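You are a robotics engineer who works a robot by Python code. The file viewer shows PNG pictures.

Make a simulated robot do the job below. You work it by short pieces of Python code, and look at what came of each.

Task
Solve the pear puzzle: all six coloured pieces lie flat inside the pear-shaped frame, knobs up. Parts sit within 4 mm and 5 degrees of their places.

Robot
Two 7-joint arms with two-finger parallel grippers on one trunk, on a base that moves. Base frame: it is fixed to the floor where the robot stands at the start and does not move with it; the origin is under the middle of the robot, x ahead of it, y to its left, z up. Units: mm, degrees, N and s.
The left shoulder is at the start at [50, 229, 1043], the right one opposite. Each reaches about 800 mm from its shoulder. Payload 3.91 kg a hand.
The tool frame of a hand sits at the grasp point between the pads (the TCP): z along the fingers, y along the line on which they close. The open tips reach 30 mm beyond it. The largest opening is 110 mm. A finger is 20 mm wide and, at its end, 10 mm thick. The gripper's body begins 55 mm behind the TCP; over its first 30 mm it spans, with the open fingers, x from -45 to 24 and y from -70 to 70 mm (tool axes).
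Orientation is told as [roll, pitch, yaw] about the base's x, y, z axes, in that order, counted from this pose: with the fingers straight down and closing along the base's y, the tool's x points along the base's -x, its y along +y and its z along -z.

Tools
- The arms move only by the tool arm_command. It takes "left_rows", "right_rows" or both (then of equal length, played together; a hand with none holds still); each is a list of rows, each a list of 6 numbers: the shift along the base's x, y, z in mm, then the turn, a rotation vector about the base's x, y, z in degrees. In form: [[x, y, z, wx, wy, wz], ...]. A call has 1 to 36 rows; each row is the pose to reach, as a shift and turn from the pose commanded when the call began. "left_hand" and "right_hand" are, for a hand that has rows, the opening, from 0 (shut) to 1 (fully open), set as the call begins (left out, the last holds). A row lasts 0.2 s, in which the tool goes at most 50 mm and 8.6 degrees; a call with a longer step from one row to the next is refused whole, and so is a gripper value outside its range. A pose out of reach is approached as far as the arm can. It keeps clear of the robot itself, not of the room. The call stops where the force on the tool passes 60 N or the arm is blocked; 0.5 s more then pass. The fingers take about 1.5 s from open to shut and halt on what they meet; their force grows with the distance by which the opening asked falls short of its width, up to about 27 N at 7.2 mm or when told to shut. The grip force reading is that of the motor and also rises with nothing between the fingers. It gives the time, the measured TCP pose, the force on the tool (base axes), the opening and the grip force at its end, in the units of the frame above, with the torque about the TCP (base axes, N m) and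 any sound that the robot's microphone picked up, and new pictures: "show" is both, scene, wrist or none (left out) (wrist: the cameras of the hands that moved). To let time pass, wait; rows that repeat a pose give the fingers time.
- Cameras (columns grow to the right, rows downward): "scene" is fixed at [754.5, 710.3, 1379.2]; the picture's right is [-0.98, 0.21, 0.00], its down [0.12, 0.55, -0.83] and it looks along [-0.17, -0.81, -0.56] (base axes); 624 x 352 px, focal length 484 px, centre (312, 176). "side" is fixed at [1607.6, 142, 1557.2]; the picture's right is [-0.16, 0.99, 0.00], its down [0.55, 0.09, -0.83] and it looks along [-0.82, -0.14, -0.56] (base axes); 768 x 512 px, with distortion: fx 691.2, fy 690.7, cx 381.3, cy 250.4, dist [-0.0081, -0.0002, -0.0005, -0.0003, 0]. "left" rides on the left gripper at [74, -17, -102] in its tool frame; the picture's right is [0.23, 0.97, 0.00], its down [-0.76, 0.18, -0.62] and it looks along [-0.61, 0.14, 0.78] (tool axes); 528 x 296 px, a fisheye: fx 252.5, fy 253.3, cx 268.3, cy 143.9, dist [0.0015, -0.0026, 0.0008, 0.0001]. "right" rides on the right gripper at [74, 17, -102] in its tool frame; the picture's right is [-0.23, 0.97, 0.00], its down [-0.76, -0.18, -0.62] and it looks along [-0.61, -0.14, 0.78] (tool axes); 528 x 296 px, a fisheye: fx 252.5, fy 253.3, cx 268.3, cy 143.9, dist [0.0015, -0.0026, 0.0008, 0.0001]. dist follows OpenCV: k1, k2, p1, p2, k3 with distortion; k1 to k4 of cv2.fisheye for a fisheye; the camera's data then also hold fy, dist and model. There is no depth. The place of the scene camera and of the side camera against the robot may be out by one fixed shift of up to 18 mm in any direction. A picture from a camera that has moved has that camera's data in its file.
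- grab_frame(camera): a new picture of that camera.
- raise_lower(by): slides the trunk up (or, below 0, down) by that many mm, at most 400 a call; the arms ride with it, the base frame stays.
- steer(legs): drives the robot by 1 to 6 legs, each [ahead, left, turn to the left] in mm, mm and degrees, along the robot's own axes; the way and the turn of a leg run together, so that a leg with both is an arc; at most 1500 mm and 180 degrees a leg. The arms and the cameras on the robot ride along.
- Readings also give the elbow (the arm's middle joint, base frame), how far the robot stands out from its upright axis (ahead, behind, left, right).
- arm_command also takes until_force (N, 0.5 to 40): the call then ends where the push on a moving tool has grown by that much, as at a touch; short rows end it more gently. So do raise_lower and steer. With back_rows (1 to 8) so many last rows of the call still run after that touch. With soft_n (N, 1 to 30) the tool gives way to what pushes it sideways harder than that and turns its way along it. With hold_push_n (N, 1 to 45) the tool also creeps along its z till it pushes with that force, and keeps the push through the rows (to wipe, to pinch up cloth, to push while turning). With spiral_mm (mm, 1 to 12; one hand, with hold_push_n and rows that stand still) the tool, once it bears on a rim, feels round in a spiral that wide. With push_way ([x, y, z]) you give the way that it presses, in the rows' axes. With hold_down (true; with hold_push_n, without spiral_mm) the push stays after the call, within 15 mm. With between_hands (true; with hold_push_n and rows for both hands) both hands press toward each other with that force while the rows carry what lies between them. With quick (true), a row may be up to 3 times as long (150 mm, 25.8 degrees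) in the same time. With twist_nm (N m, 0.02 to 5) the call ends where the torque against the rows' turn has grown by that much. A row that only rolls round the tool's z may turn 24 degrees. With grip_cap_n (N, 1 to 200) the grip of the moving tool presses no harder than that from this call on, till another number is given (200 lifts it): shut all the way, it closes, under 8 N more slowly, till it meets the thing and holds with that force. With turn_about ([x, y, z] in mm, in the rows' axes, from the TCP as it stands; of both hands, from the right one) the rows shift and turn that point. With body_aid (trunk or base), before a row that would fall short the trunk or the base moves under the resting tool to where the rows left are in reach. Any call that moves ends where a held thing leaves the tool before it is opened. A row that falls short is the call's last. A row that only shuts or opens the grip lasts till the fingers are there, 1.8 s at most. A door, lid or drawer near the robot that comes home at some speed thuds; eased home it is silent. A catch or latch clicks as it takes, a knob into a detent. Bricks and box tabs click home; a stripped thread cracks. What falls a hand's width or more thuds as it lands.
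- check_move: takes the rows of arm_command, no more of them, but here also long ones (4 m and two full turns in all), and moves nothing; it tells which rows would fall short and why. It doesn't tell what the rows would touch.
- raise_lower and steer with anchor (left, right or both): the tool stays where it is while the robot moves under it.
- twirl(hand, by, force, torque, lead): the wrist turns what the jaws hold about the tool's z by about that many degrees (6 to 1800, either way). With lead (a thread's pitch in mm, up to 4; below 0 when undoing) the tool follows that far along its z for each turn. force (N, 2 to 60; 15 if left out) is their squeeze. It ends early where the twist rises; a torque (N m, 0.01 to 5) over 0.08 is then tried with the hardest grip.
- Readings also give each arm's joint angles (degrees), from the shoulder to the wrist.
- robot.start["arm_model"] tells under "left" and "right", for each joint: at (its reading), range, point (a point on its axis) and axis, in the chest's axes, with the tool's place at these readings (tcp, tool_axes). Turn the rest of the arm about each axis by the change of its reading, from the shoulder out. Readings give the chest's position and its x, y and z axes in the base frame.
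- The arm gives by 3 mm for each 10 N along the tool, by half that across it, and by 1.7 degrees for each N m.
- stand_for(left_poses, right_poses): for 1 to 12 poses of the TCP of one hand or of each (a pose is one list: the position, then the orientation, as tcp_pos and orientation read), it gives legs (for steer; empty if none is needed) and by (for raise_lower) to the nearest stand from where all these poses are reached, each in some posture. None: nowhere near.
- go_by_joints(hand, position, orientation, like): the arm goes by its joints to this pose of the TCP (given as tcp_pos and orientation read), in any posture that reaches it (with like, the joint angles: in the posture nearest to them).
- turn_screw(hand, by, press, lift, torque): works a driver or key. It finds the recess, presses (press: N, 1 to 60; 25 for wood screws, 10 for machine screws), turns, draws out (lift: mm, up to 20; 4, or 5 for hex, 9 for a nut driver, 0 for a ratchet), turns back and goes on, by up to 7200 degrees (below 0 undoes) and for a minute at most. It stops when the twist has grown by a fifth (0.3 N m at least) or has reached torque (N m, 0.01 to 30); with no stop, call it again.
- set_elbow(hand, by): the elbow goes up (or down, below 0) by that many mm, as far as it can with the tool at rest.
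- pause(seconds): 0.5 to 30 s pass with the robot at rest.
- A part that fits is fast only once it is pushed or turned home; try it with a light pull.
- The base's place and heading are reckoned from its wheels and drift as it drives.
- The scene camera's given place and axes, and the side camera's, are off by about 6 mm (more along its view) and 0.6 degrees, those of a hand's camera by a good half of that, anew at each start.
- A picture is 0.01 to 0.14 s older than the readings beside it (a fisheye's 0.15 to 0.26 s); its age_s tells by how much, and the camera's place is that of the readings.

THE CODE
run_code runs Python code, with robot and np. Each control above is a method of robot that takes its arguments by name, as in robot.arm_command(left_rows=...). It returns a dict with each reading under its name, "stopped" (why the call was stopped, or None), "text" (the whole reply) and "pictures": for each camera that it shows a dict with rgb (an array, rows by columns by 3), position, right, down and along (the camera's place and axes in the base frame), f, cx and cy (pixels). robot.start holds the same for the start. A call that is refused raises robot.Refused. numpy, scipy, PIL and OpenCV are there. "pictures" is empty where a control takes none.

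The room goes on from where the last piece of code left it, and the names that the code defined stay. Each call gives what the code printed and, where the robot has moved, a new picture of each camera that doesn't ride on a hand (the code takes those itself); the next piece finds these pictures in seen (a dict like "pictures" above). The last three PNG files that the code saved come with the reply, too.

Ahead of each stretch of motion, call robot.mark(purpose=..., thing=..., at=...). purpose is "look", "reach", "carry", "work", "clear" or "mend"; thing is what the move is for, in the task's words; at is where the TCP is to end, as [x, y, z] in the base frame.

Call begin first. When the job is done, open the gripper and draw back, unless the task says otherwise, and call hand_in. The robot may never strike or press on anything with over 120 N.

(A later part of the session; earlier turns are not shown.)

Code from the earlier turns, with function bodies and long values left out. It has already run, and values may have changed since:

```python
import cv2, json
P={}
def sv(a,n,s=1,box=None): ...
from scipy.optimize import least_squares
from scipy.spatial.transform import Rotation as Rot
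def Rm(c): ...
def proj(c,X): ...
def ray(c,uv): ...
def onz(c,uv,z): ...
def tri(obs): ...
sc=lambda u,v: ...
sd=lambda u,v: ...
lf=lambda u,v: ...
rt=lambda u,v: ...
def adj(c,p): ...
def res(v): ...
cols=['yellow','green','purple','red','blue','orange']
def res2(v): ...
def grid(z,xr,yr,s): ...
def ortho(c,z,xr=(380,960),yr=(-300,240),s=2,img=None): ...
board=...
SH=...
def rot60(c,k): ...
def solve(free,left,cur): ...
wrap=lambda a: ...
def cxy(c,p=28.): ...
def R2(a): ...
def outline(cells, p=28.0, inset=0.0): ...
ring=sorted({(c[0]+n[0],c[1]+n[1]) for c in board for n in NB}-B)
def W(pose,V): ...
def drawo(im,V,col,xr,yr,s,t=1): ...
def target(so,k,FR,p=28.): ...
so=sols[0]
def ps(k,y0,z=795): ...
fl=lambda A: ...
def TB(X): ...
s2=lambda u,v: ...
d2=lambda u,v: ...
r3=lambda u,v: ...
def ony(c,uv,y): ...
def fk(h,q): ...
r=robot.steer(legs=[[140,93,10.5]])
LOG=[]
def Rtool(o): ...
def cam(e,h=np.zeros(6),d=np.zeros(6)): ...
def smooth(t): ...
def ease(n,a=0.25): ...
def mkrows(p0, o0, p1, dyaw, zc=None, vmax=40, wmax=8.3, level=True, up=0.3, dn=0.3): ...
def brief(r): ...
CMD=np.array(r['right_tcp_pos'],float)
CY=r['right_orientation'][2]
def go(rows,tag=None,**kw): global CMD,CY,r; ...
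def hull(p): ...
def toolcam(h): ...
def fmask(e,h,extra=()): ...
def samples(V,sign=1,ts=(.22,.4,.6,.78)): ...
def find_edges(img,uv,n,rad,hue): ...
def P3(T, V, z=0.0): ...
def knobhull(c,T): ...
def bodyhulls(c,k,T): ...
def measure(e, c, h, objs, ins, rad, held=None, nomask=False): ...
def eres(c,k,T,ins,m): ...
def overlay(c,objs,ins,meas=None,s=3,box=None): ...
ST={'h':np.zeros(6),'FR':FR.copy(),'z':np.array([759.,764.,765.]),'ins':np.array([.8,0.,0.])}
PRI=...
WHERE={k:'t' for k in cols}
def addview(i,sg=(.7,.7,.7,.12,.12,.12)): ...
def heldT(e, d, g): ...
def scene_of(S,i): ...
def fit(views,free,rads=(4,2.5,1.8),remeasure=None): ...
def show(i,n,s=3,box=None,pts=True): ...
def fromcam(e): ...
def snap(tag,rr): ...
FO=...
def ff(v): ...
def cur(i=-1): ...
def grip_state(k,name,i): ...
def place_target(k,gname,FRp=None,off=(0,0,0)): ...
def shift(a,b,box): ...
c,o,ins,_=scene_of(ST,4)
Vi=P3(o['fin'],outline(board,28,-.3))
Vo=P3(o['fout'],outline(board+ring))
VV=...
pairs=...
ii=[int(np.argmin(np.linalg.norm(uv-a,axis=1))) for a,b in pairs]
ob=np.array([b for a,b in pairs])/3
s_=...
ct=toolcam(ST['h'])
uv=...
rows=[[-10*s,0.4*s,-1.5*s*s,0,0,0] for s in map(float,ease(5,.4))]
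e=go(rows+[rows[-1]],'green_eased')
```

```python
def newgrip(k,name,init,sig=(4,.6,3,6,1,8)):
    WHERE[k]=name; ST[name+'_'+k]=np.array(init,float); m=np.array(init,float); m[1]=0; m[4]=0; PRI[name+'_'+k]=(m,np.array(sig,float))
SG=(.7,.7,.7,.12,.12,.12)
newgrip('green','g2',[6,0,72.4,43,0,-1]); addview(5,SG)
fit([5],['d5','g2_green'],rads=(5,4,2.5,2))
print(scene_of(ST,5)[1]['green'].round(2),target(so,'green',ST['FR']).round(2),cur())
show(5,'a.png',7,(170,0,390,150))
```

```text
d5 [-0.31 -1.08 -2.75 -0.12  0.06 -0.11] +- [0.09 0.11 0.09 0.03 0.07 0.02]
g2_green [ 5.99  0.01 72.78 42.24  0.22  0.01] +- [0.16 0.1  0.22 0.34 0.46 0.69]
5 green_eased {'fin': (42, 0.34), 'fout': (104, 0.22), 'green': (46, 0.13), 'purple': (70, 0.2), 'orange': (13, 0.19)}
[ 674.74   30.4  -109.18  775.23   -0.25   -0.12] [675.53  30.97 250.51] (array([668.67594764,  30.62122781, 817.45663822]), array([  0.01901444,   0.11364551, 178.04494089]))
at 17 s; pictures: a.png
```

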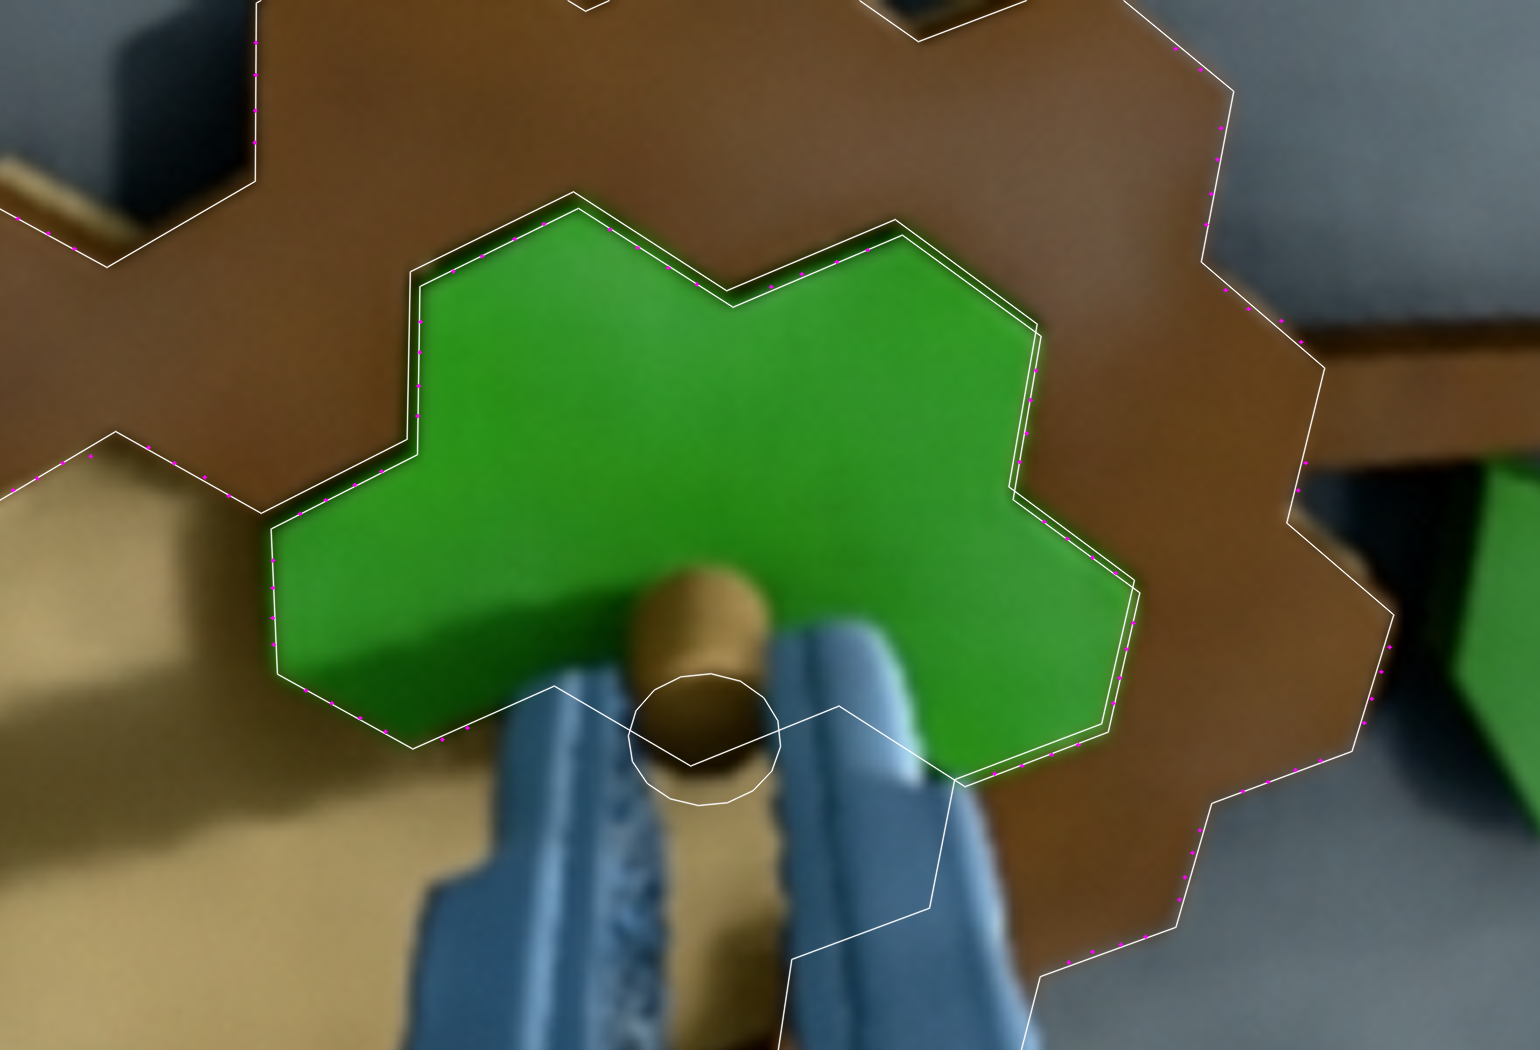

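```python
go([[1.5,0.5,0,0,0,0],[3,1,0,0,0,0]])
def release(k,dz=24):
    robot.mark(purpose="clear",thing=k+" piece",at=[float(CMD[0]),float(CMD[1]),float(CMD[2]+dz)])
    go([[0]*6,[0]*6]+[[0,0,float(dz*s),0,0,0] for s in ease(3,.4)],right_hand=0.28)
    WHERE[k]='p'; T=target(so,k,ST['FR']); ST['p_'+k]=T.copy(); PRI['p_'+k]=(T.copy(),np.array([1.5,1.5,1.5]))
release('green',22)
ST['z'][2]=775.7; PRI['z']=(ST['z'].copy(),np.array([3,3,3.]))
T=ST['t_yellow']
robot.mark(purpose="reach",thing="yellow piece",at=[float(T[0]),float(T[1]),801.5])
rows=mkrows(CMD,[0,0,CY],[T[0],T[1],834],0); t=robot.check_move(right_rows=rows)['text']; print(len(rows),t)
if 'every row' in t:
    e=go(rows,'yellow_pre')
    SG=(1.,1.,1.,.12,.12,.12)
    for i in range(1,6): PRI['d%d'%i]=(np.zeros(6),np.array(SG))
    addview(6,SG); fit([6],['d6'],rads=(6,4,2.5))
    fit(list(range(7)),list(ST),rads=(2,),remeasure=[5,6]); print(cur()); show(6,'a.png')
```

```text
{'time': 17.9, 'stopped': None, 'right_tcp_pos': [671.3, 30.8, 819.4], 'right_orientation': [-0.1, -0.2, 178.0], 'right_force': [-0.3, -0.5, 3.0], 'right_ft_torque': [0.02, -0.06, -0.03], 'right_grip_width': 11.6, 'right_gripper_force': 26.9, 'right_joint angles': [86.1, 26.2, -90.0, 74.4, -92.7, 87.5, 58.7], 'right_elbow': [491.6, -210.0, 1023.8], 'chest position': [107.3, 85.9, 1042.6]}
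  > stops so far: 1
cmd [671.6  32.1 817.1] -181.9
{'time': 19.6, 'stopped': None, 'right_tcp_pos': [672.0, 31.4, 839.7], 'right_orientation': [-0.2, -0.1, 178.0], 'right_force': [-0.5, -0.5, -0.3], 'right_ft_torque': [0.03, -0.01, -0.02], 'right_grip_width': 30.6, 'right_gripper_force': 0.1, 'right_joint angles': [88.0, 26.4, -89.1, 74.7, -91.6, 89.5, 58.7], 'right_elbow': [491.7, -208.7, 1033.7], 'chest position': [107.6, 86.0, 1042.6]}
  > stops so far: 1
cmd [671.6  32.1 839.1] -181.9
9 every row is in reach
{'time': 21.9, 'stopped': None, 'right_tcp_pos': [463.6, 111.4, 833.8], 'right_orientation': [-0.1, -0.1, 178.0], 'right_force': [-0.1, -0.1, 0.2], 'right_ft_torque': [-0.03, 0.03, 0.0], 'right_grip_width': 30.6, 'right_gripper_force': 0.0, 'right_joint angles': [86.2, 22.2, -89.4, 113.6, -93.5, 90.6, 101.8], 'right_elbow': [496.4, -187.8, 1022.2], 'chest position': [107.6, 86.0, 1042.6]}
  > stops so far: 1
cmd [464.1 112.8 834. ] -181.9
snap [461.93253313 111.6555667  834.89276841] [ -0.10174028  -0.20332981 178.12750902] [  74.8   17.  -103.5] [-0.6061 -0.1417  0.7827]
d6 [ 0.27 -0.09 -1.9  -0.02  0.01 -0.08] +- [0.23 0.18 0.41 0.12 0.12 0.11]
6 yellow_pre {'yellow': (49, 0.2)}
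h [ 5.   -1.49 -7.08 -0.03 -0.11 -0.25] +- [0.37 0.3  0.5  0.06 0.06 0.17]
FR [594.1  163.84  10.47] +- [0.62 0.45 0.17]
z [770.71 774.73 775.7 ] +- [0.63 0.62 3.  ]
ins [ 0.41 -0.02 -0.  ] +- [0.05 0.08 0.07]
t_yellow [464.18 112.93 -78.95] +- [0.51 0.51 0.22]
t_green [494.45 -31.56  57.71] +- [0.46 0.47 0.32]
t_purple [ 576.02 -216.6    50.36] +- [0.83 0.53 0.23]
t_red [ 740.9  -195.01  -87.6 ] +- [0.92 0.83 0.58]
t_blue [ 884.65 -149.22  -89.  ] +- [15. 15.  3.]
t_orange [819.42 166.21 -81.79] +- [0.67 0.97 0.42]
d0 [-0.89 -0.79 -0.12 -0.02  0.01 -0.13] +- [0.91 1.07 0.55 0.09 0.09 0.09]
d1 [ 0.76  1.27  0.89  0.01 -0.09  0.02] +- [0.61 0.65 0.53 0.08 0.08 0.07]
d2 [-0.86 -0.13  1.38 -0.11 -0.03  0.04] +- [0.54 0.5  0.41 0.07 0.07 0.06]
g0_green [ 3.44 -0.1  72.21 30.05  0.02  0.16] +- [0.41 0.22 0.28 0.37 0.27 0.28]
d3 [-0.33 -0.85 -0.61 -0.01  0.04  0.07] +- [0.56 0.55 0.54 0.09 0.08 0.08]
g1_green [ 4.59  0.63 72.53 42.47  0.79 -7.06] +- [0.4  0.24 0.28 0.57 0.54 0.9 ]
d4 [ 0.43  0.34  1.42 -0.11 -0.14  0.05] +- [0.55 0.61 0.41 0.06 0.08 0.06]
g2_green [ 5.84  0.25 72.67 42.26  0.25 -0.03] +- [0.41 0.23 0.28 0.58 0.46 0.7 ]
d5 [-0.23 -0.81 -1.99 -0.12  0.03 -0.07] +- [0.55 0.6  0.41 0.06 0.08 0.06]
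p_green [675.53  30.97 250.51] +- [1.5 1.5 1.5]
d6 [ 0.45  0.25 -1.05 -0.    0.01 -0.04] +- [0.59 0.56 0.55 0.12 0.12 0.11]
4 green_hover {'fin': (43, 0.18), 'fout': (104, 0.21), 'green': (46, 0.13), 'purple': (70, 0.16), 'red': (5, 0.07), 'orange': (15, 0.12)}
5 green_eased {'fin': (42, 0.33), 'fout': (104, 0.21), 'green': (46, 0.13), 'purple': (70, 0.18), 'orange': (13, 0.09)}
6 yellow_pre {'yellow': (46, 0.14)}
(array([462.38584917, 111.90104107, 833.83785369]), array([ -0.1005118 ,  -0.21115464, 178.08839635]))
at 22 s; pictures: scene, side, a.png
```

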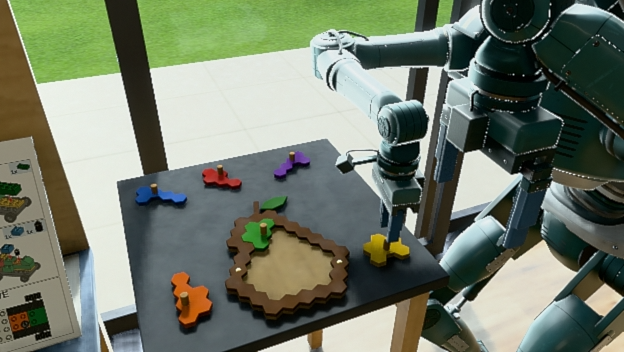

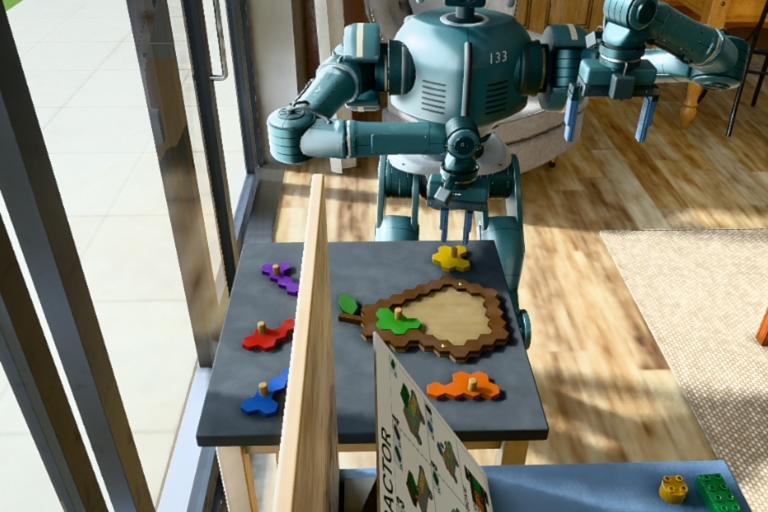

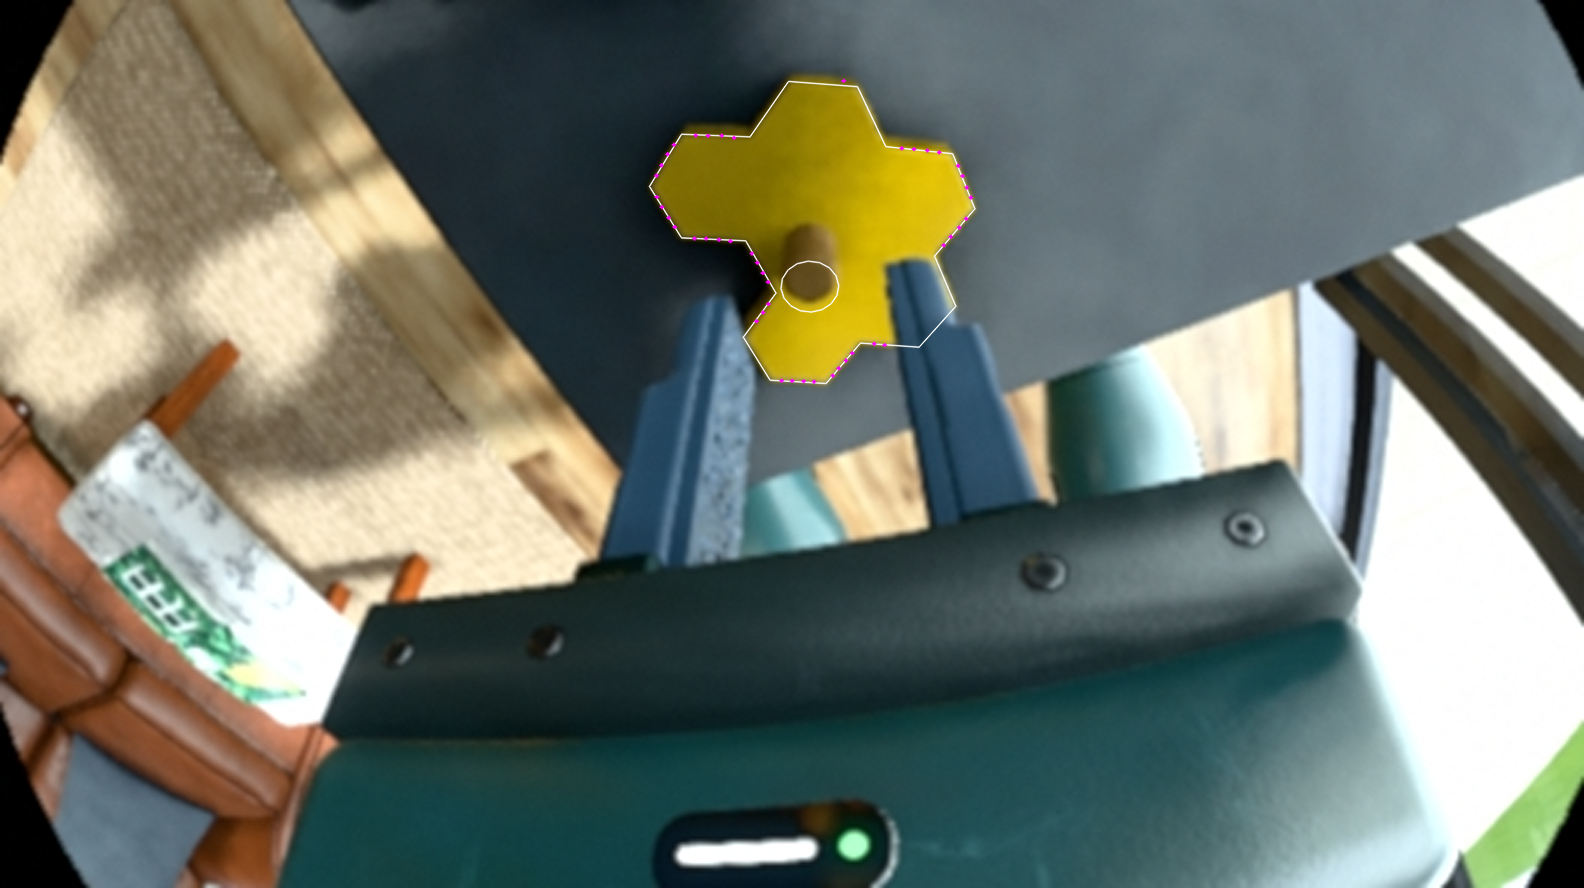

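```python
def pick(k,**kw):
    p,o=cur(); go(mkrows(p,o,[*ST['t_'+k][:2],ST['z'][0]+31.5],0,vmax=16))
    e=go([[0]*6],k+'_grip',right_hand=0.0,**kw); i=len(LOG)-1
    newgrip(k,'g0',[0,0,wrap(ST['t_'+k][2]-e['ori'][2]),31.5,0,0],(2,.6,3,1.5,.4,.4)); addview(i,SG)
    fit([i],['d%d'%i,'g0_'+k],rads=(5,3,2))
pick('yellow'); show(7,'a.png',5,(150,0,400,170),False)
T=target(so,'yellow',ST['FR'])
robot.mark(purpose="carry",thing="yellow piece",at=[float(T[0]),float(T[1]),807.5])
e=go([[0,0,float(28*s),0,0,0] for s in ease(4,.4)],'yellow_lift')
newgrip('yellow','g1',ST['g0_yellow']); addview(8,SG); fit([8],['d8','g1_yellow'],rads=(6,4,2.5,2)); show(8,'b.png',5,(150,0,400,170),False)
```

```text
{'time': 23.3, 'stopped': None, 'right_tcp_pos': [466.4, 113.2, 802.0], 'right_orientation': [-0.2, -0.1, 178.0], 'right_force': [-0.1, 0.0, 0.3], 'right_ft_torque': [-0.01, -0.02, -0.03], 'right_grip_width': 30.6, 'right_gripper_force': 0.0, 'right_joint angles': [83.0, 21.8, -92.2, 112.2, -97.7, 87.9, 101.0], 'right_elbow': [493.9, -184.7, 1004.0], 'chest position': [107.6, 86.0, 1042.6]}
  > stops so far: 1
cmd [465.9 113.9 802.4] -181.9
{'time': 24.0, 'stopped': None, 'right_tcp_pos': [466.2, 113.2, 801.9], 'right_orientation': [0.3, 0.1, 178.1], 'right_force': [-0.3, -0.6, 0.1], 'right_ft_torque': [0.0, 0.0, -0.03], 'right_grip_width': 11.4, 'right_gripper_force': 27.1, 'right_joint angles': [83.1, 21.6, -92.4, 112.1, -97.8, 88.2, 101.3], 'right_elbow': [493.7, -182.8, 1003.9], 'chest position': [107.6, 86.0, 1042.6]}
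  > left_mean force: [0.01, -0.15, 0.04]
  > right_mean force: [-0.02, -0.11, 0.68]
  > stops so far: 1
cmd [465.9 113.9 802.4] -181.9
snap [464.01354561 113.96203488 802.59946006] [  0.31403206   0.0805401  178.14752339] [  74.8   17.  -103.5] [-0.6061 -0.1416  0.7827]
d7 [0. 0. 0. 0. 0. 0.] +- [1.   1.   1.   0.12 0.12 0.12]
g0_yellow [ -0.29   0.12 103.68  31.13  -0.06   0.17] +- [0.23 0.14 0.28 0.38 0.36 0.3 ]
7 yellow_grip {'yellow': (33, 0.12)}
{'time': 25.2, 'stopped': None, 'right_tcp_pos': [465.6, 112.6, 829.9], 'right_orientation': [0.3, 0.1, 178.1], 'right_force': [0.1, 0.1, -0.9], 'right_ft_torque': [0.0, -0.02, -0.01], 'right_grip_width': 11.4, 'right_gripper_force': 27.2, 'right_joint angles': [85.6, 21.8, -89.8, 113.0, -94.3, 90.6, 101.6], 'right_elbow': [495.8, -183.4, 1019.8], 'chest position': [107.6, 86.0, 1042.6]}
  > stops so far: 1
cmd [465.9 113.9 830.4] -181.9
snap [463.4496863  113.59909735 830.25186366] [  0.37682226   0.02656481 178.03366714] [  74.8   17.  -103.5] [-0.6061 -0.1416  0.7826]
d8 [ 0.  0.  0.  0. -0. -0.] +- [1.   1.   1.   0.12 0.12 0.12]
g1_yellow [ -0.23   0.12 103.88  31.36   0.16   0.39] +- [0.3  0.16 0.39 0.47 0.65 0.47]
8 yellow_lift {'yellow': (29, 0.1)}
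at 25 s; pictures: scene, side, a.png, b.png
```

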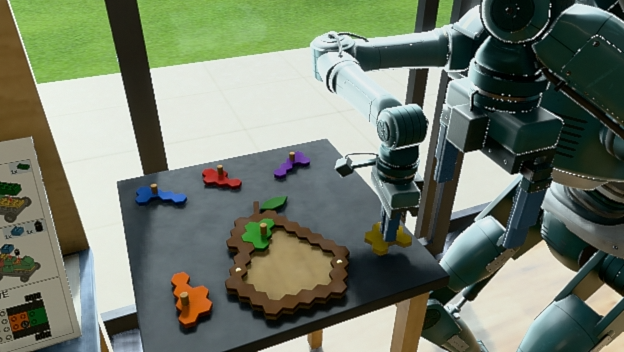

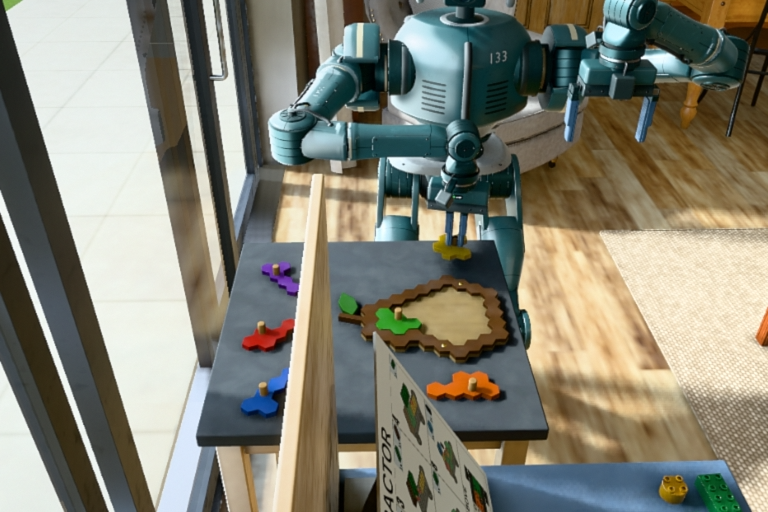

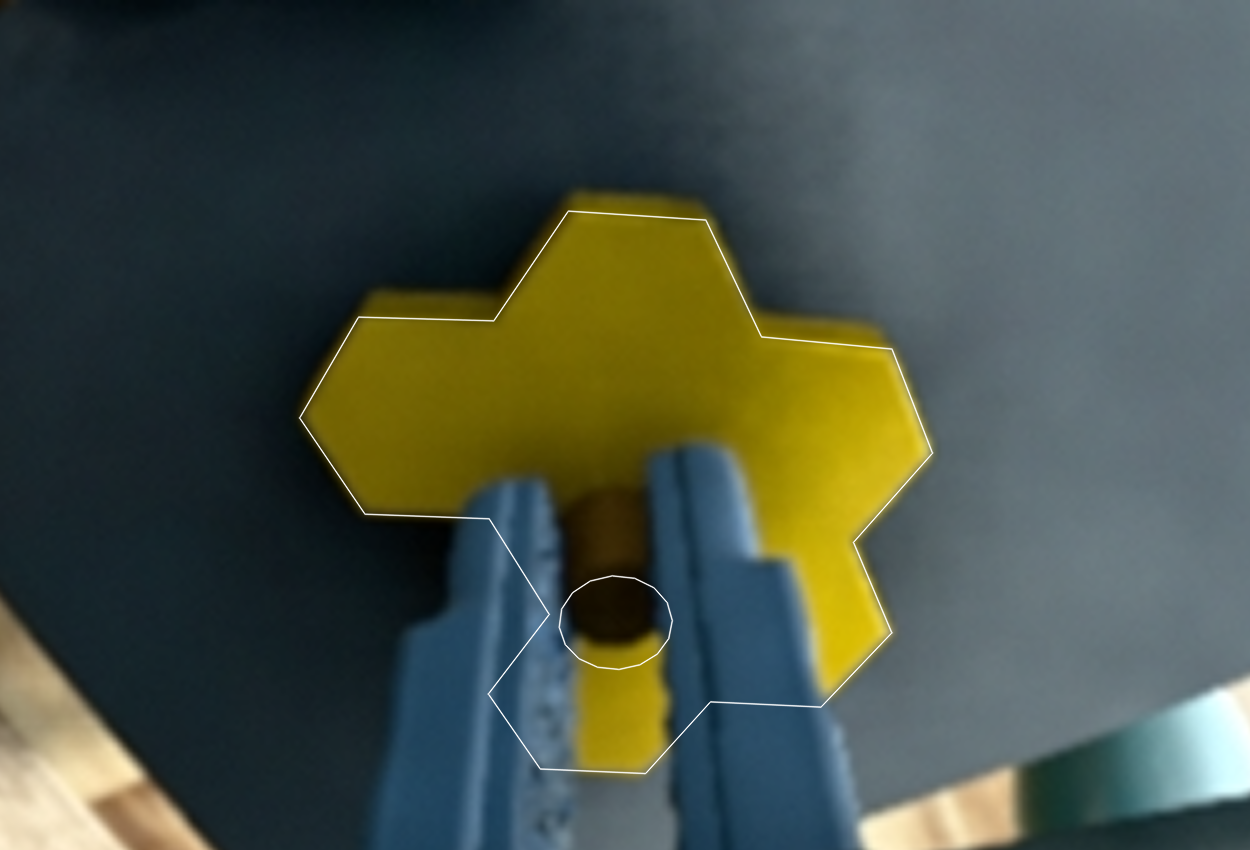

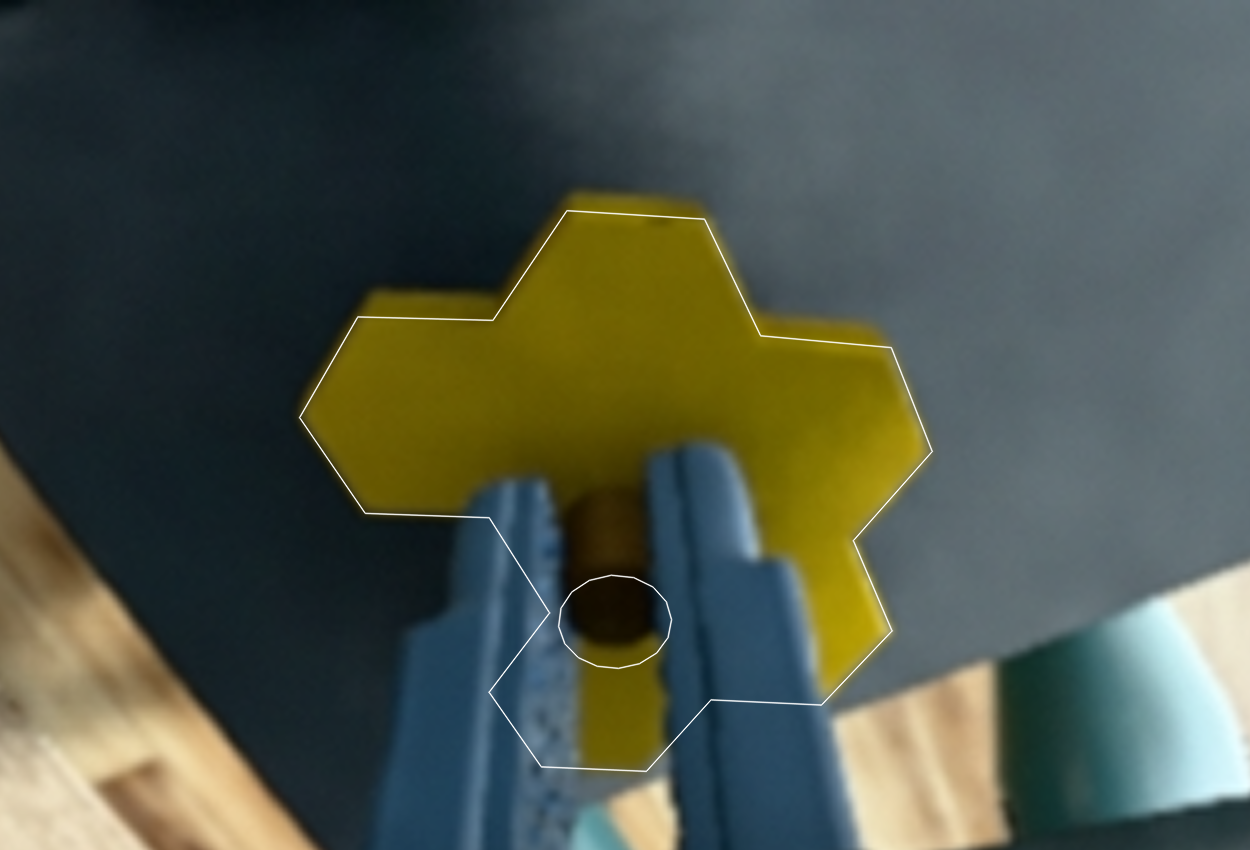

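```python
def report(k,i=-1):
    i=i%len(LOG); T=scene_of(ST,i)[1][k]; G=target(so,k,ST['FR'])
    print('piece',T.round(2),'error',np.r_[T[:2]-G[:2],wrap(T[2]-G[2])].round(2),'tcp',[x.round(2) for x in cur(i)])
def hoverfit(k,gname,prev):
    i=len(LOG)-1; newgrip(k,gname,ST[prev+'_'+k],(1,.6,1.5,1,.4,.6)); addview(i,SG)
    fit([i],['d%d'%i,gname+'_'+k],rads=(6,4,2.5,2)); report(k,i)
xy,yaw=place_target('yellow','g1'); p,o=cur(); p[:2]=[464.2,113.2]
rows=mkrows(p,o,[*xy,828],wrap(yaw-o[2]),zc=842,up=.25,dn=.2); t=robot.check_move(right_rows=rows)['text']; print(len(rows),t)
if 'every row' in t:
    e=go(rows,'yellow_hover'); hoverfit('yellow','g2','g1'); show(9,'a.png')
```

```text
15 every row is in reach
{'time': 28.7, 'stopped': None, 'right_tcp_pos': [687.8, 131.6, 829.2], 'right_orientation': [-0.4, 0.2, -93.1], 'right_force': [0.2, 0.8, -1.1], 'right_ft_torque': [0.02, 0.03, 0.01], 'right_grip_width': 11.4, 'right_gripper_force': 27.0, 'right_joint angles': [87.0, 6.6, -89.2, 53.0, -92.3, 88.6, -32.0], 'right_elbow': [498.8, -101.4, 1025.8], 'chest position': [107.6, 86.0, 1042.6]}
  > stops so far: 1
cmd [687.1 132.3 828.1] -93.3
snap [687.23532637 130.2501477  827.3534212 ] [ -0.13421851   0.06362914 -93.08730658] [  74.8   17.  -103.5] [-0.6061 -0.1417  0.7827]
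d9 [-0.77  0.45  0.37  0.05  0.13  0.02] +- [0.11 0.12 0.08 0.08 0.05 0.04]
g2_yellow [ -1.14  -0.   103.51  32.17   0.03   0.18] +- [0.23 0.15 0.29 0.41 0.38 0.41]
9 yellow_hover {'fin': (63, 0.17), 'fout': (105, 0.14), 'yellow': (33, 0.15), 'green': (5, 0.08), 'orange': (36, 0.15)}
piece [686.26 129.63  10.45 795.56   0.3    0.22] error [ 0.74 -1.79 -0.02] tcp [array([686.47, 130.7 , 827.73]), array([ -0.26,   0.1 , -93.07])]
at 29 s; pictures: scene, side, a.png
```

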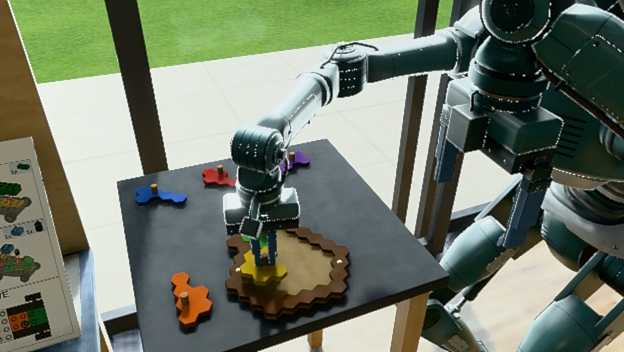

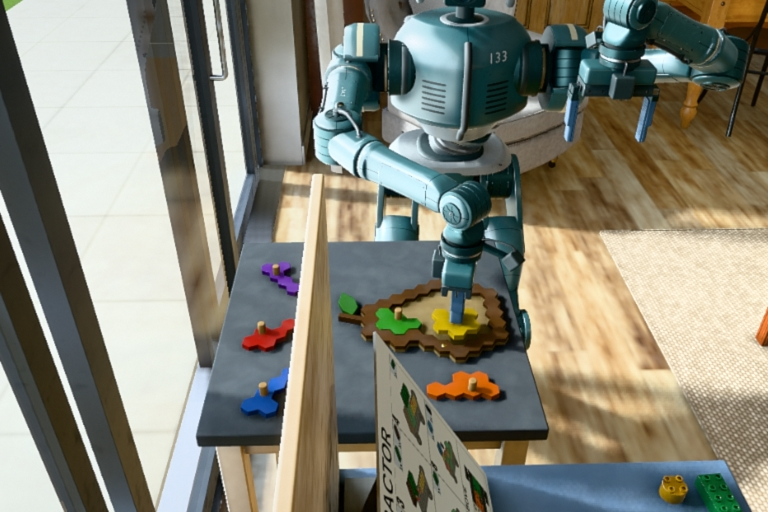

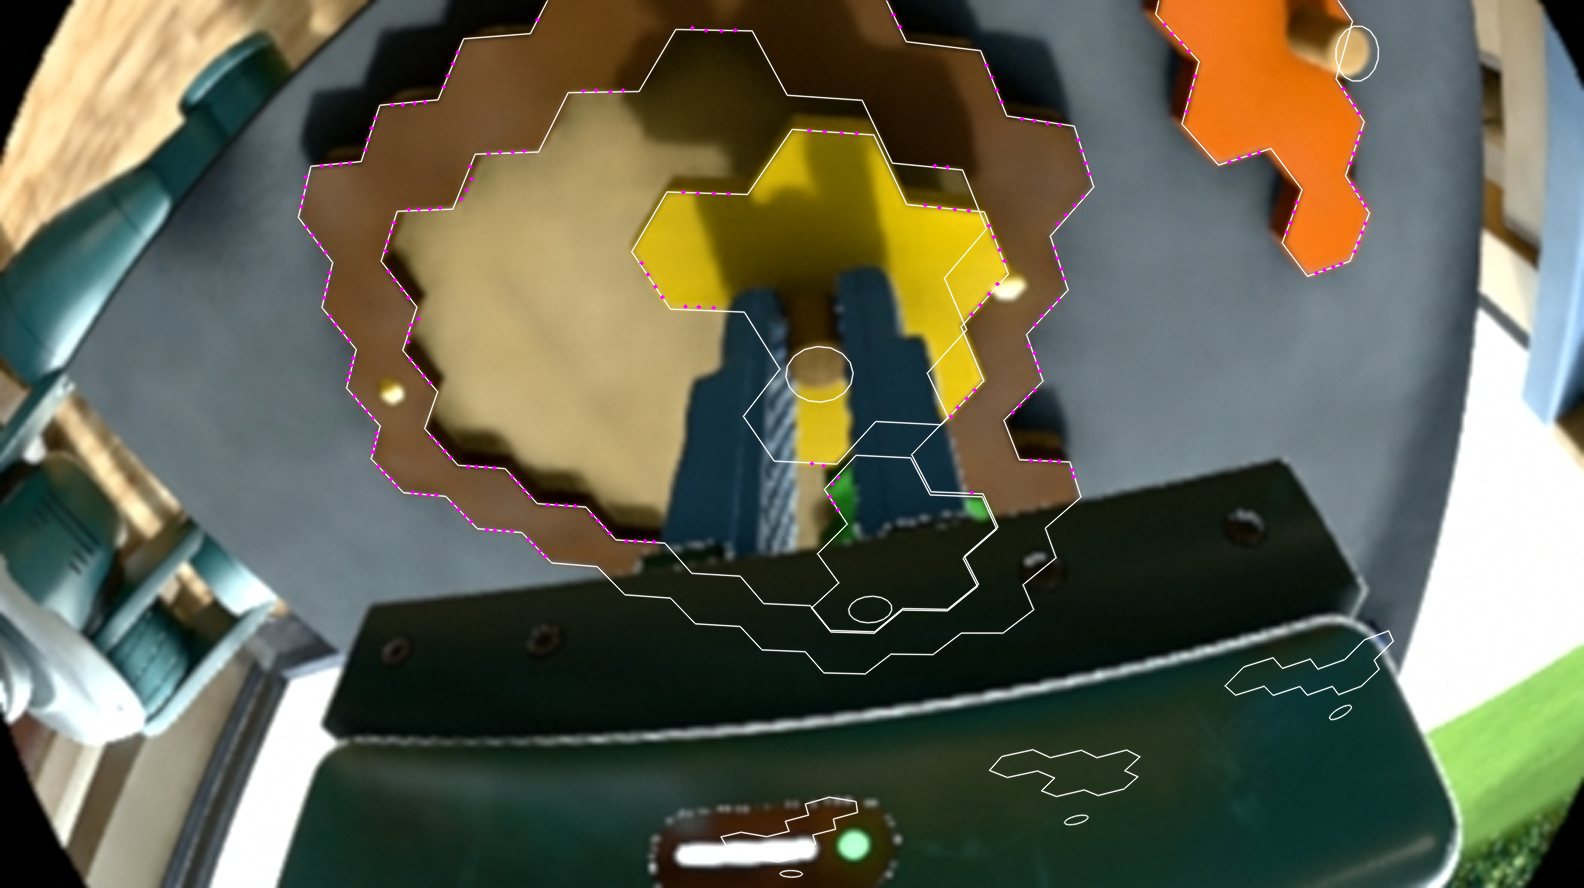

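```python
def insert(k,back=(0,0),home=(0,0),err=None,press=0.8,force=5,dth=0.):
    i=len(LOG)-1; T=scene_of(ST,i)[1][k]; G=target(so,k,ST['FR']); p,o=cur()
    er=np.r_[T[:2]-G[:2],wrap(T[2]-G[2])] if err is None else np.array(err,float)
    dz=776.4-T[3]; b=R2(ST['FR'][2])@np.array(back,float); hm=R2(ST['FR'][2])@np.array(home,float)
    tilt=(Rot.from_euler('z',o[2],degrees=True)*Rot.from_euler('xyz',o,degrees=True).inv()).as_rotvec(degrees=True)
    w=np.r_[tilt[:2],-er[2]+dth]; lev=-np.cross(np.radians(w),[0,0,-36])[:2]; c0=-er[:2]+lev
    rows=[np.r_[(c0+b)*f,(dz+12)*g,w*f] for f,g in ((.6,.25),(1,.65),(1,1))]
    rows+=[np.r_[c0+b,dz+z,w] for z in (9.5,7,4.5)]+[np.r_[c0+(b+hm)/2,dz+2,w],np.r_[c0+hm,dz+.6,w],np.r_[c0+hm,dz-press,w]]
    return go([[float(round(v,3)) for v in x] for x in rows],k+'_in',until_force=force)
ST['g2_yellow'][[0,3]]=[-0.7,31.6]; report('yellow')
e=insert('yellow',back=(-1.8,0),home=(.4,0))
hoverfit('yellow','g3','g2'); show(10,'a.png',6,(160,0,400,180),False); sv(e['c']['rgb'],'b.png',6,(160,0,400,180))
```

```text
piece [686.28 130.07  10.45 796.12   0.3    0.22] error [ 0.77 -1.35 -0.02] tcp [array([686.47, 130.7 , 827.73]), array([ -0.26,   0.1 , -93.07])]
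{'time': 30.9, 'stopped': None, 'right_tcp_pos': [686.2, 133.2, 809.3], 'right_orientation': [0.2, 0.2, -93.1], 'right_force': [-0.4, -1.3, 0.3], 'right_ft_torque': [-0.01, 0.03, 0.0], 'right_grip_width': 11.4, 'right_gripper_force': 26.9, 'right_joint angles': [85.3, 6.4, -90.1, 53.0, -93.5, 86.5, -31.6], 'right_elbow': [496.7, -102.2, 1017.5], 'chest position': [107.5, 85.9, 1042.6]}
  > stops so far: 1
cmd [686.6 133.8 807.6] -93.3
snap [685.97588769 132.39061549 808.36625214] [  0.24361126   0.04487938 -93.11783416] [  74.8   17.  -103.5] [-0.6061 -0.1417  0.7827]
d10 [-0.56 -0.17 -0.31 -0.03  0.   -0.06] +- [0.08 0.09 0.07 0.08 0.04 0.04]
g3_yellow [ -0.89  -0.01 103.42  31.83   0.05  -0.17] +- [0.24 0.15 0.28 0.4  0.37 0.4 ]
10 yellow_in {'fin': (56, 0.21), 'fout': (103, 0.18), 'yellow': (33, 0.14), 'orange': (44, 0.12)}
piece [685.49 131.34  10.25 776.22  -0.16  -0.28] error [-0.02 -0.08 -0.22] tcp [array([685.42, 132.22, 808.05]), array([  0.24,   0.02, -93.17])]
at 31 s; pictures: scene, side, a.png, b.png
```

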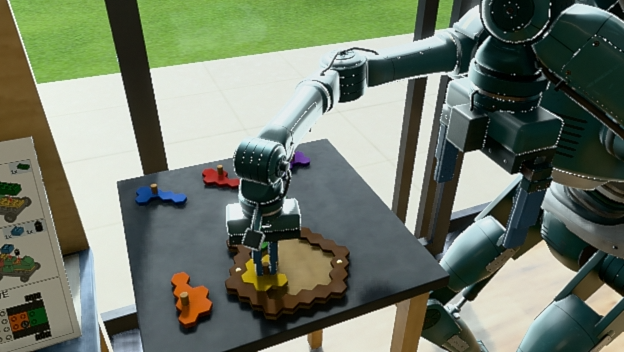

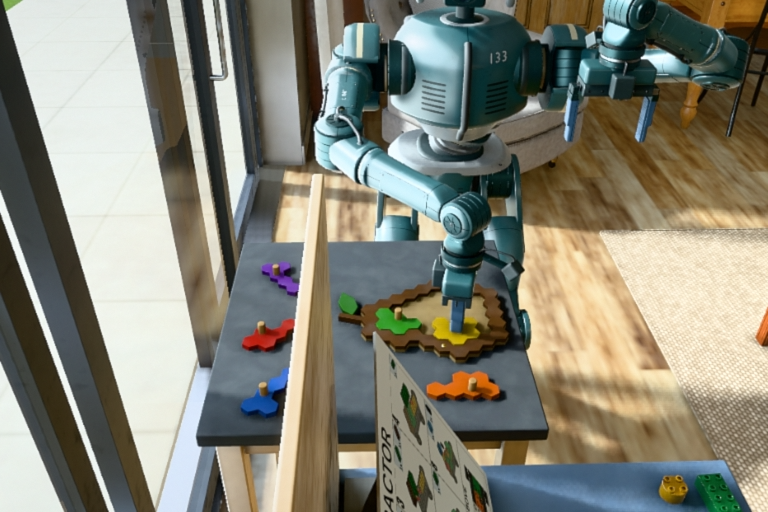

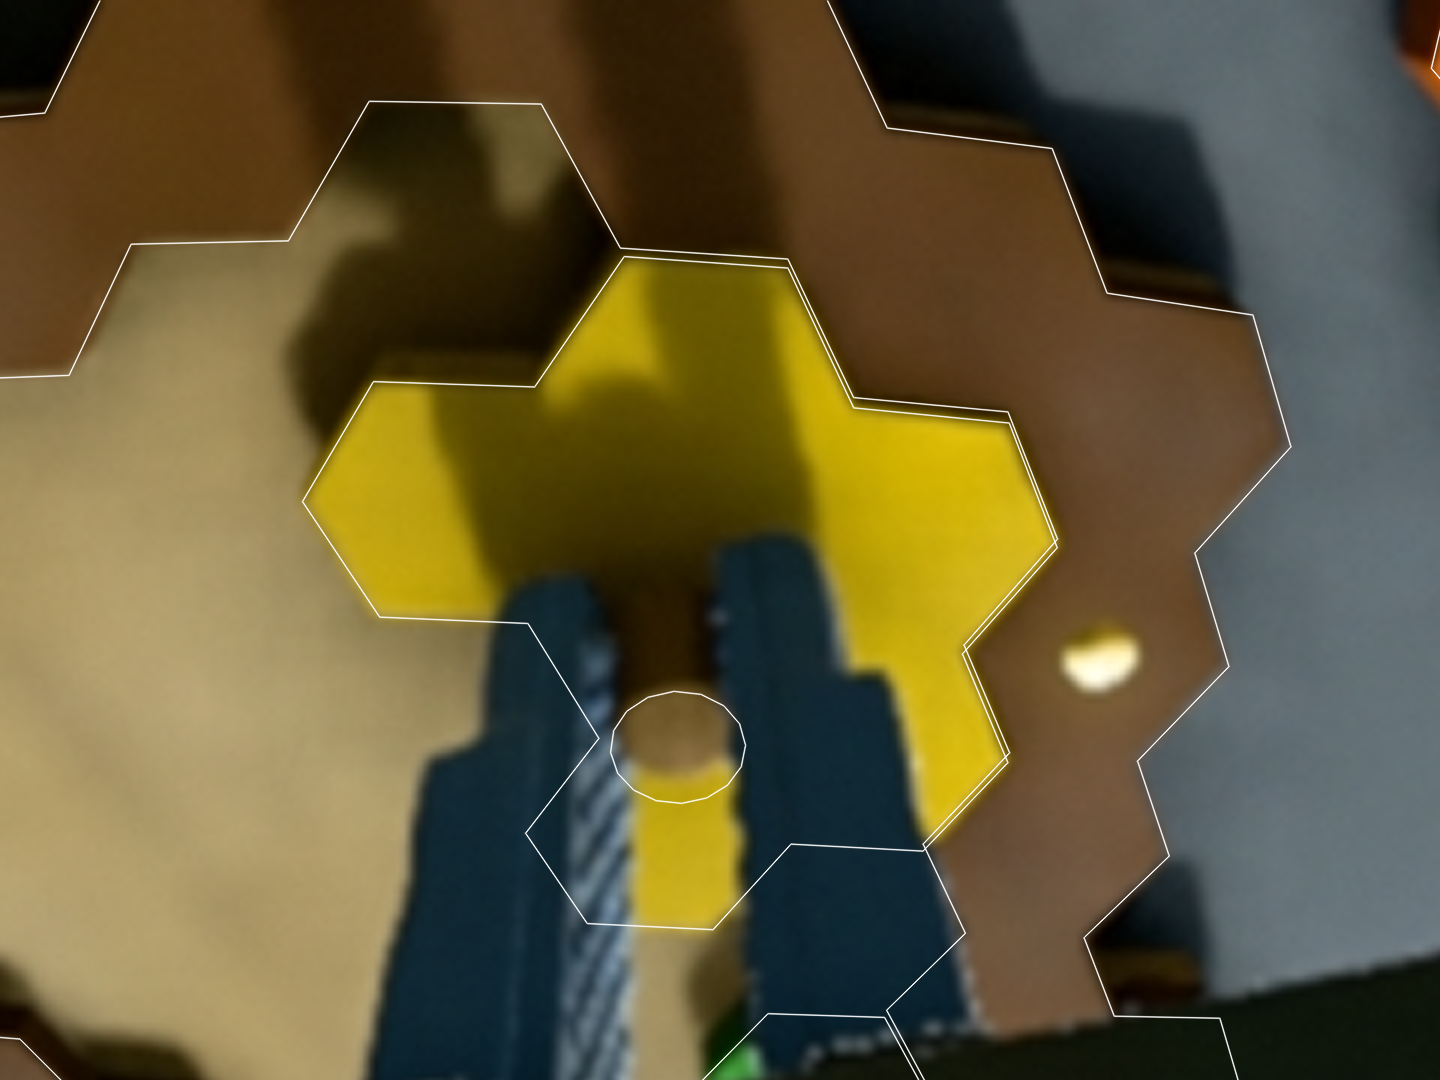

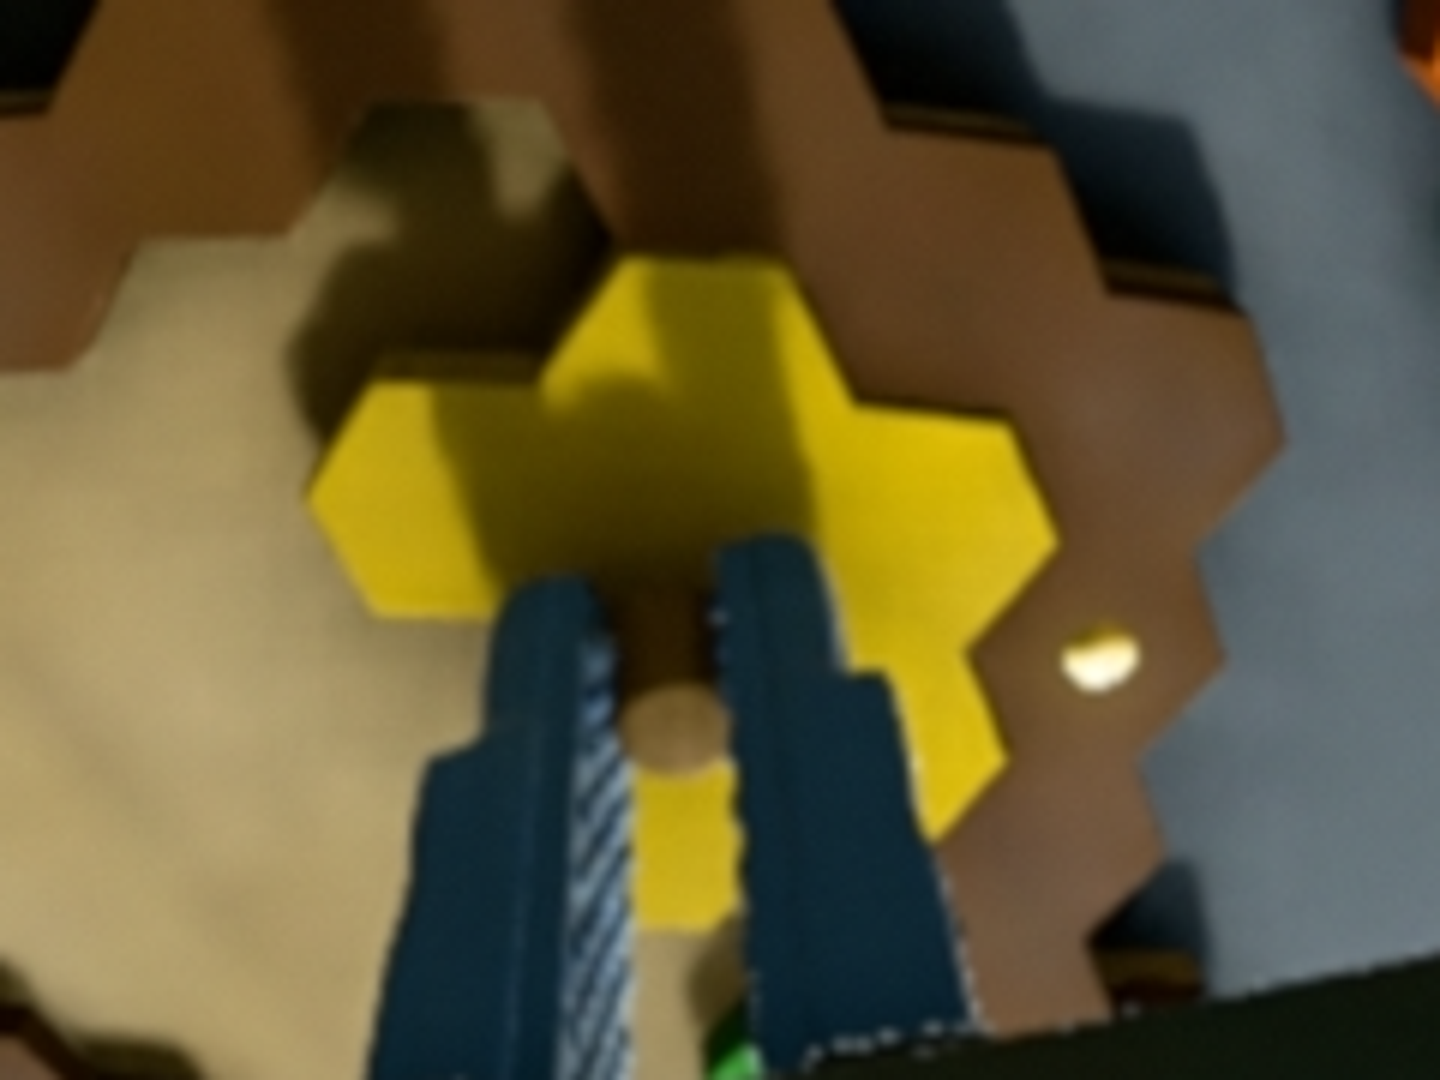

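```python
Ty=scene_of(ST,10)[1]['yellow']
release('yellow',30); ST['p_yellow']=Ty[:3].copy(); PRI['p_yellow']=(Ty[:3].copy(),np.array([.6,.6,.6]))
def approach(k,yaw,z=834):
    T=ST['t_'+k]
    rows=mkrows(CMD,[0,0,CY],[T[0],T[1],z],yaw-CY); t=robot.check_move(right_rows=rows)['text']; print(len(rows),t)
    if 'every row' not in t: return False
    robot.mark(purpose="reach",thing=k+" piece",at=[float(T[0]),float(T[1]),802.])
    go(rows,k+'_pre'); i=len(LOG)-1; addview(i,SG); fit([i],['d%d'%i],rads=(6,4,2.5))
    vs=list(range(len(LOG))); fit(vs,[q for q in ST if q[0]!='g'],rads=(2,),remeasure=[i]); print(cur()); show(i,'a.png'); return True
approach('purple',-45)
```

```text
{'time': 32.9, 'stopped': None, 'right_tcp_pos': [687.6, 134.3, 837.7], 'right_orientation': [0.3, 0.2, -93.1], 'right_force': [-0.1, -0.2, 0.2], 'right_ft_torque': [0.03, -0.02, -0.01], 'right_grip_width': 30.7, 'right_gripper_force': 0.1, 'right_joint angles': [87.9, 6.5, -89.0, 53.5, -92.3, 89.1, -31.3], 'right_elbow': [499.7, -98.3, 1032.4], 'chest position': [107.6, 86.0, 1042.6]}
  > stops so far: 1
cmd [686.6 133.8 837.6] -93.3
13 every row is in reach
{'time': 36.0, 'stopped': None, 'right_tcp_pos': [576.3, -217.1, 834.1], 'right_orientation': [0.4, -0.1, -45.1], 'right_force': [0.0, -0.1, 1.4], 'right_ft_torque': [-0.01, -0.04, 0.02], 'right_grip_width': 30.7, 'right_gripper_force': 0.1, 'right_joint angles': [86.9, 73.3, -89.5, 107.0, -91.7, 87.5, -92.6], 'right_elbow': [339.0, -404.6, 1037.2], 'chest position': [106.8, 86.2, 1041.2]}
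  > stops so far: 1
cmd [ 576.  -216.6  834. ] -45.0
snap [ 577.17317731 -217.82513682  833.71518198] [  0.42202705  -0.26075976 -45.13679086] [  74.8   17.  -103.5] [-0.6062 -0.1416  0.7826]
d11 [-0.62 -0.33 -0.47  0.03 -0.17  0.05] +- [0.13 0.18 0.31 0.11 0.07 0.04]
11 purple_pre {'purple': (52, 0.17), 'red': (40, 0.41), 'blue': (67, 0.43)}
h [ 5.   -1.43 -7.06 -0.01 -0.11 -0.24] +- [0.15 0.15 0.2  0.04 0.05 0.07]
FR [594.35 163.85  10.44] +- [0.39 0.35 0.08]
z [770.73 774.72 776.27] +- [0.37 0.37 1.52]
ins [0.43 0.02 0.02] +- [0.03 0.06 0.06]
t_yellow [464.39 112.94 -78.95] +- [0.37 0.41 0.16]
t_green [494.6  -31.54  57.68] +- [0.37 0.39 0.28]
t_purple [ 576.11 -216.62   50.3 ] +- [0.47 0.42 0.14]
t_red [ 741.48 -194.87  -87.08] +- [0.59 0.52 0.43]
t_blue [ 880.19 -149.61  -89.38] +- [0.88 0.7  0.33]
t_orange [819.68 166.31 -81.47] +- [0.42 0.48 0.16]
d0 [-0.79 -0.66 -0.11 -0.01  0.01 -0.14] +- [0.77 0.9  0.53 0.08 0.09 0.08]
d1 [ 0.82  1.39  0.83  0.   -0.11  0.02] +- [0.49 0.57 0.5  0.08 0.08 0.06]
d2 [-0.69 -0.12  1.39 -0.1  -0.04  0.04] +- [0.37 0.39 0.35 0.06 0.07 0.06]
d3 [-0.18 -0.86 -0.56 -0.01  0.03  0.07] +- [0.41 0.44 0.5  0.09 0.07 0.07]
d4 [ 0.62  0.28  1.46 -0.13 -0.14  0.04] +- [0.37 0.39 0.34 0.06 0.08 0.05]
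d5 [-0.03 -0.87 -1.95 -0.14  0.03 -0.09] +- [0.37 0.38 0.34 0.05 0.08 0.05]
p_green [675.89  30.72 250.27] +- [0.77 1.3  1.33]
d6 [ 0.61  0.25 -1.13 -0.    0.01 -0.04] +- [0.42 0.43 0.5  0.12 0.12 0.11]
d7 [ 0.  0.  0. -0.  0.  0.] +- [1.   1.   1.   0.12 0.12 0.12]
d8 [ 0.  0.  0.  0. -0. -0.] +- [1.   1.   1.   0.12 0.12 0.12]
d9 [-0.58  0.5   0.47  0.02  0.07  0.05] +- [0.39 0.4  0.35 0.08 0.07 0.06]
d10 [-0.35 -0.16 -0.23 -0.04 -0.05 -0.03] +- [0.39 0.39 0.35 0.09 0.06 0.06]
p_yellow [685.49 131.34  10.25] +- [0.6 0.6 0.6]
d11 [-0.16 -0.24 -0.34 -0.02  0.08  0.01] +- [0.48 0.44 0.45 0.11 0.09 0.09]
9 yellow_hover {'fin': (63, 0.17), 'fout': (105, 0.12), 'yellow': (33, 0.34), 'green': (5, 0.03), 'orange': (36, 0.07)}
10 yellow_in {'fin': (56, 0.23), 'fout': (103, 0.15), 'yellow': (33, 0.13), 'orange': (44, 0.07)}
11 purple_pre {'purple': (52, 0.18), 'red': (40, 0.16), 'blue': (67, 0.14)}
(array([ 577.01113551, -218.06569517,  833.3768945 ]), array([  0.35473745,  -0.21692638, -45.12929076]))
at 36 s; pictures: scene, side, a.png
```

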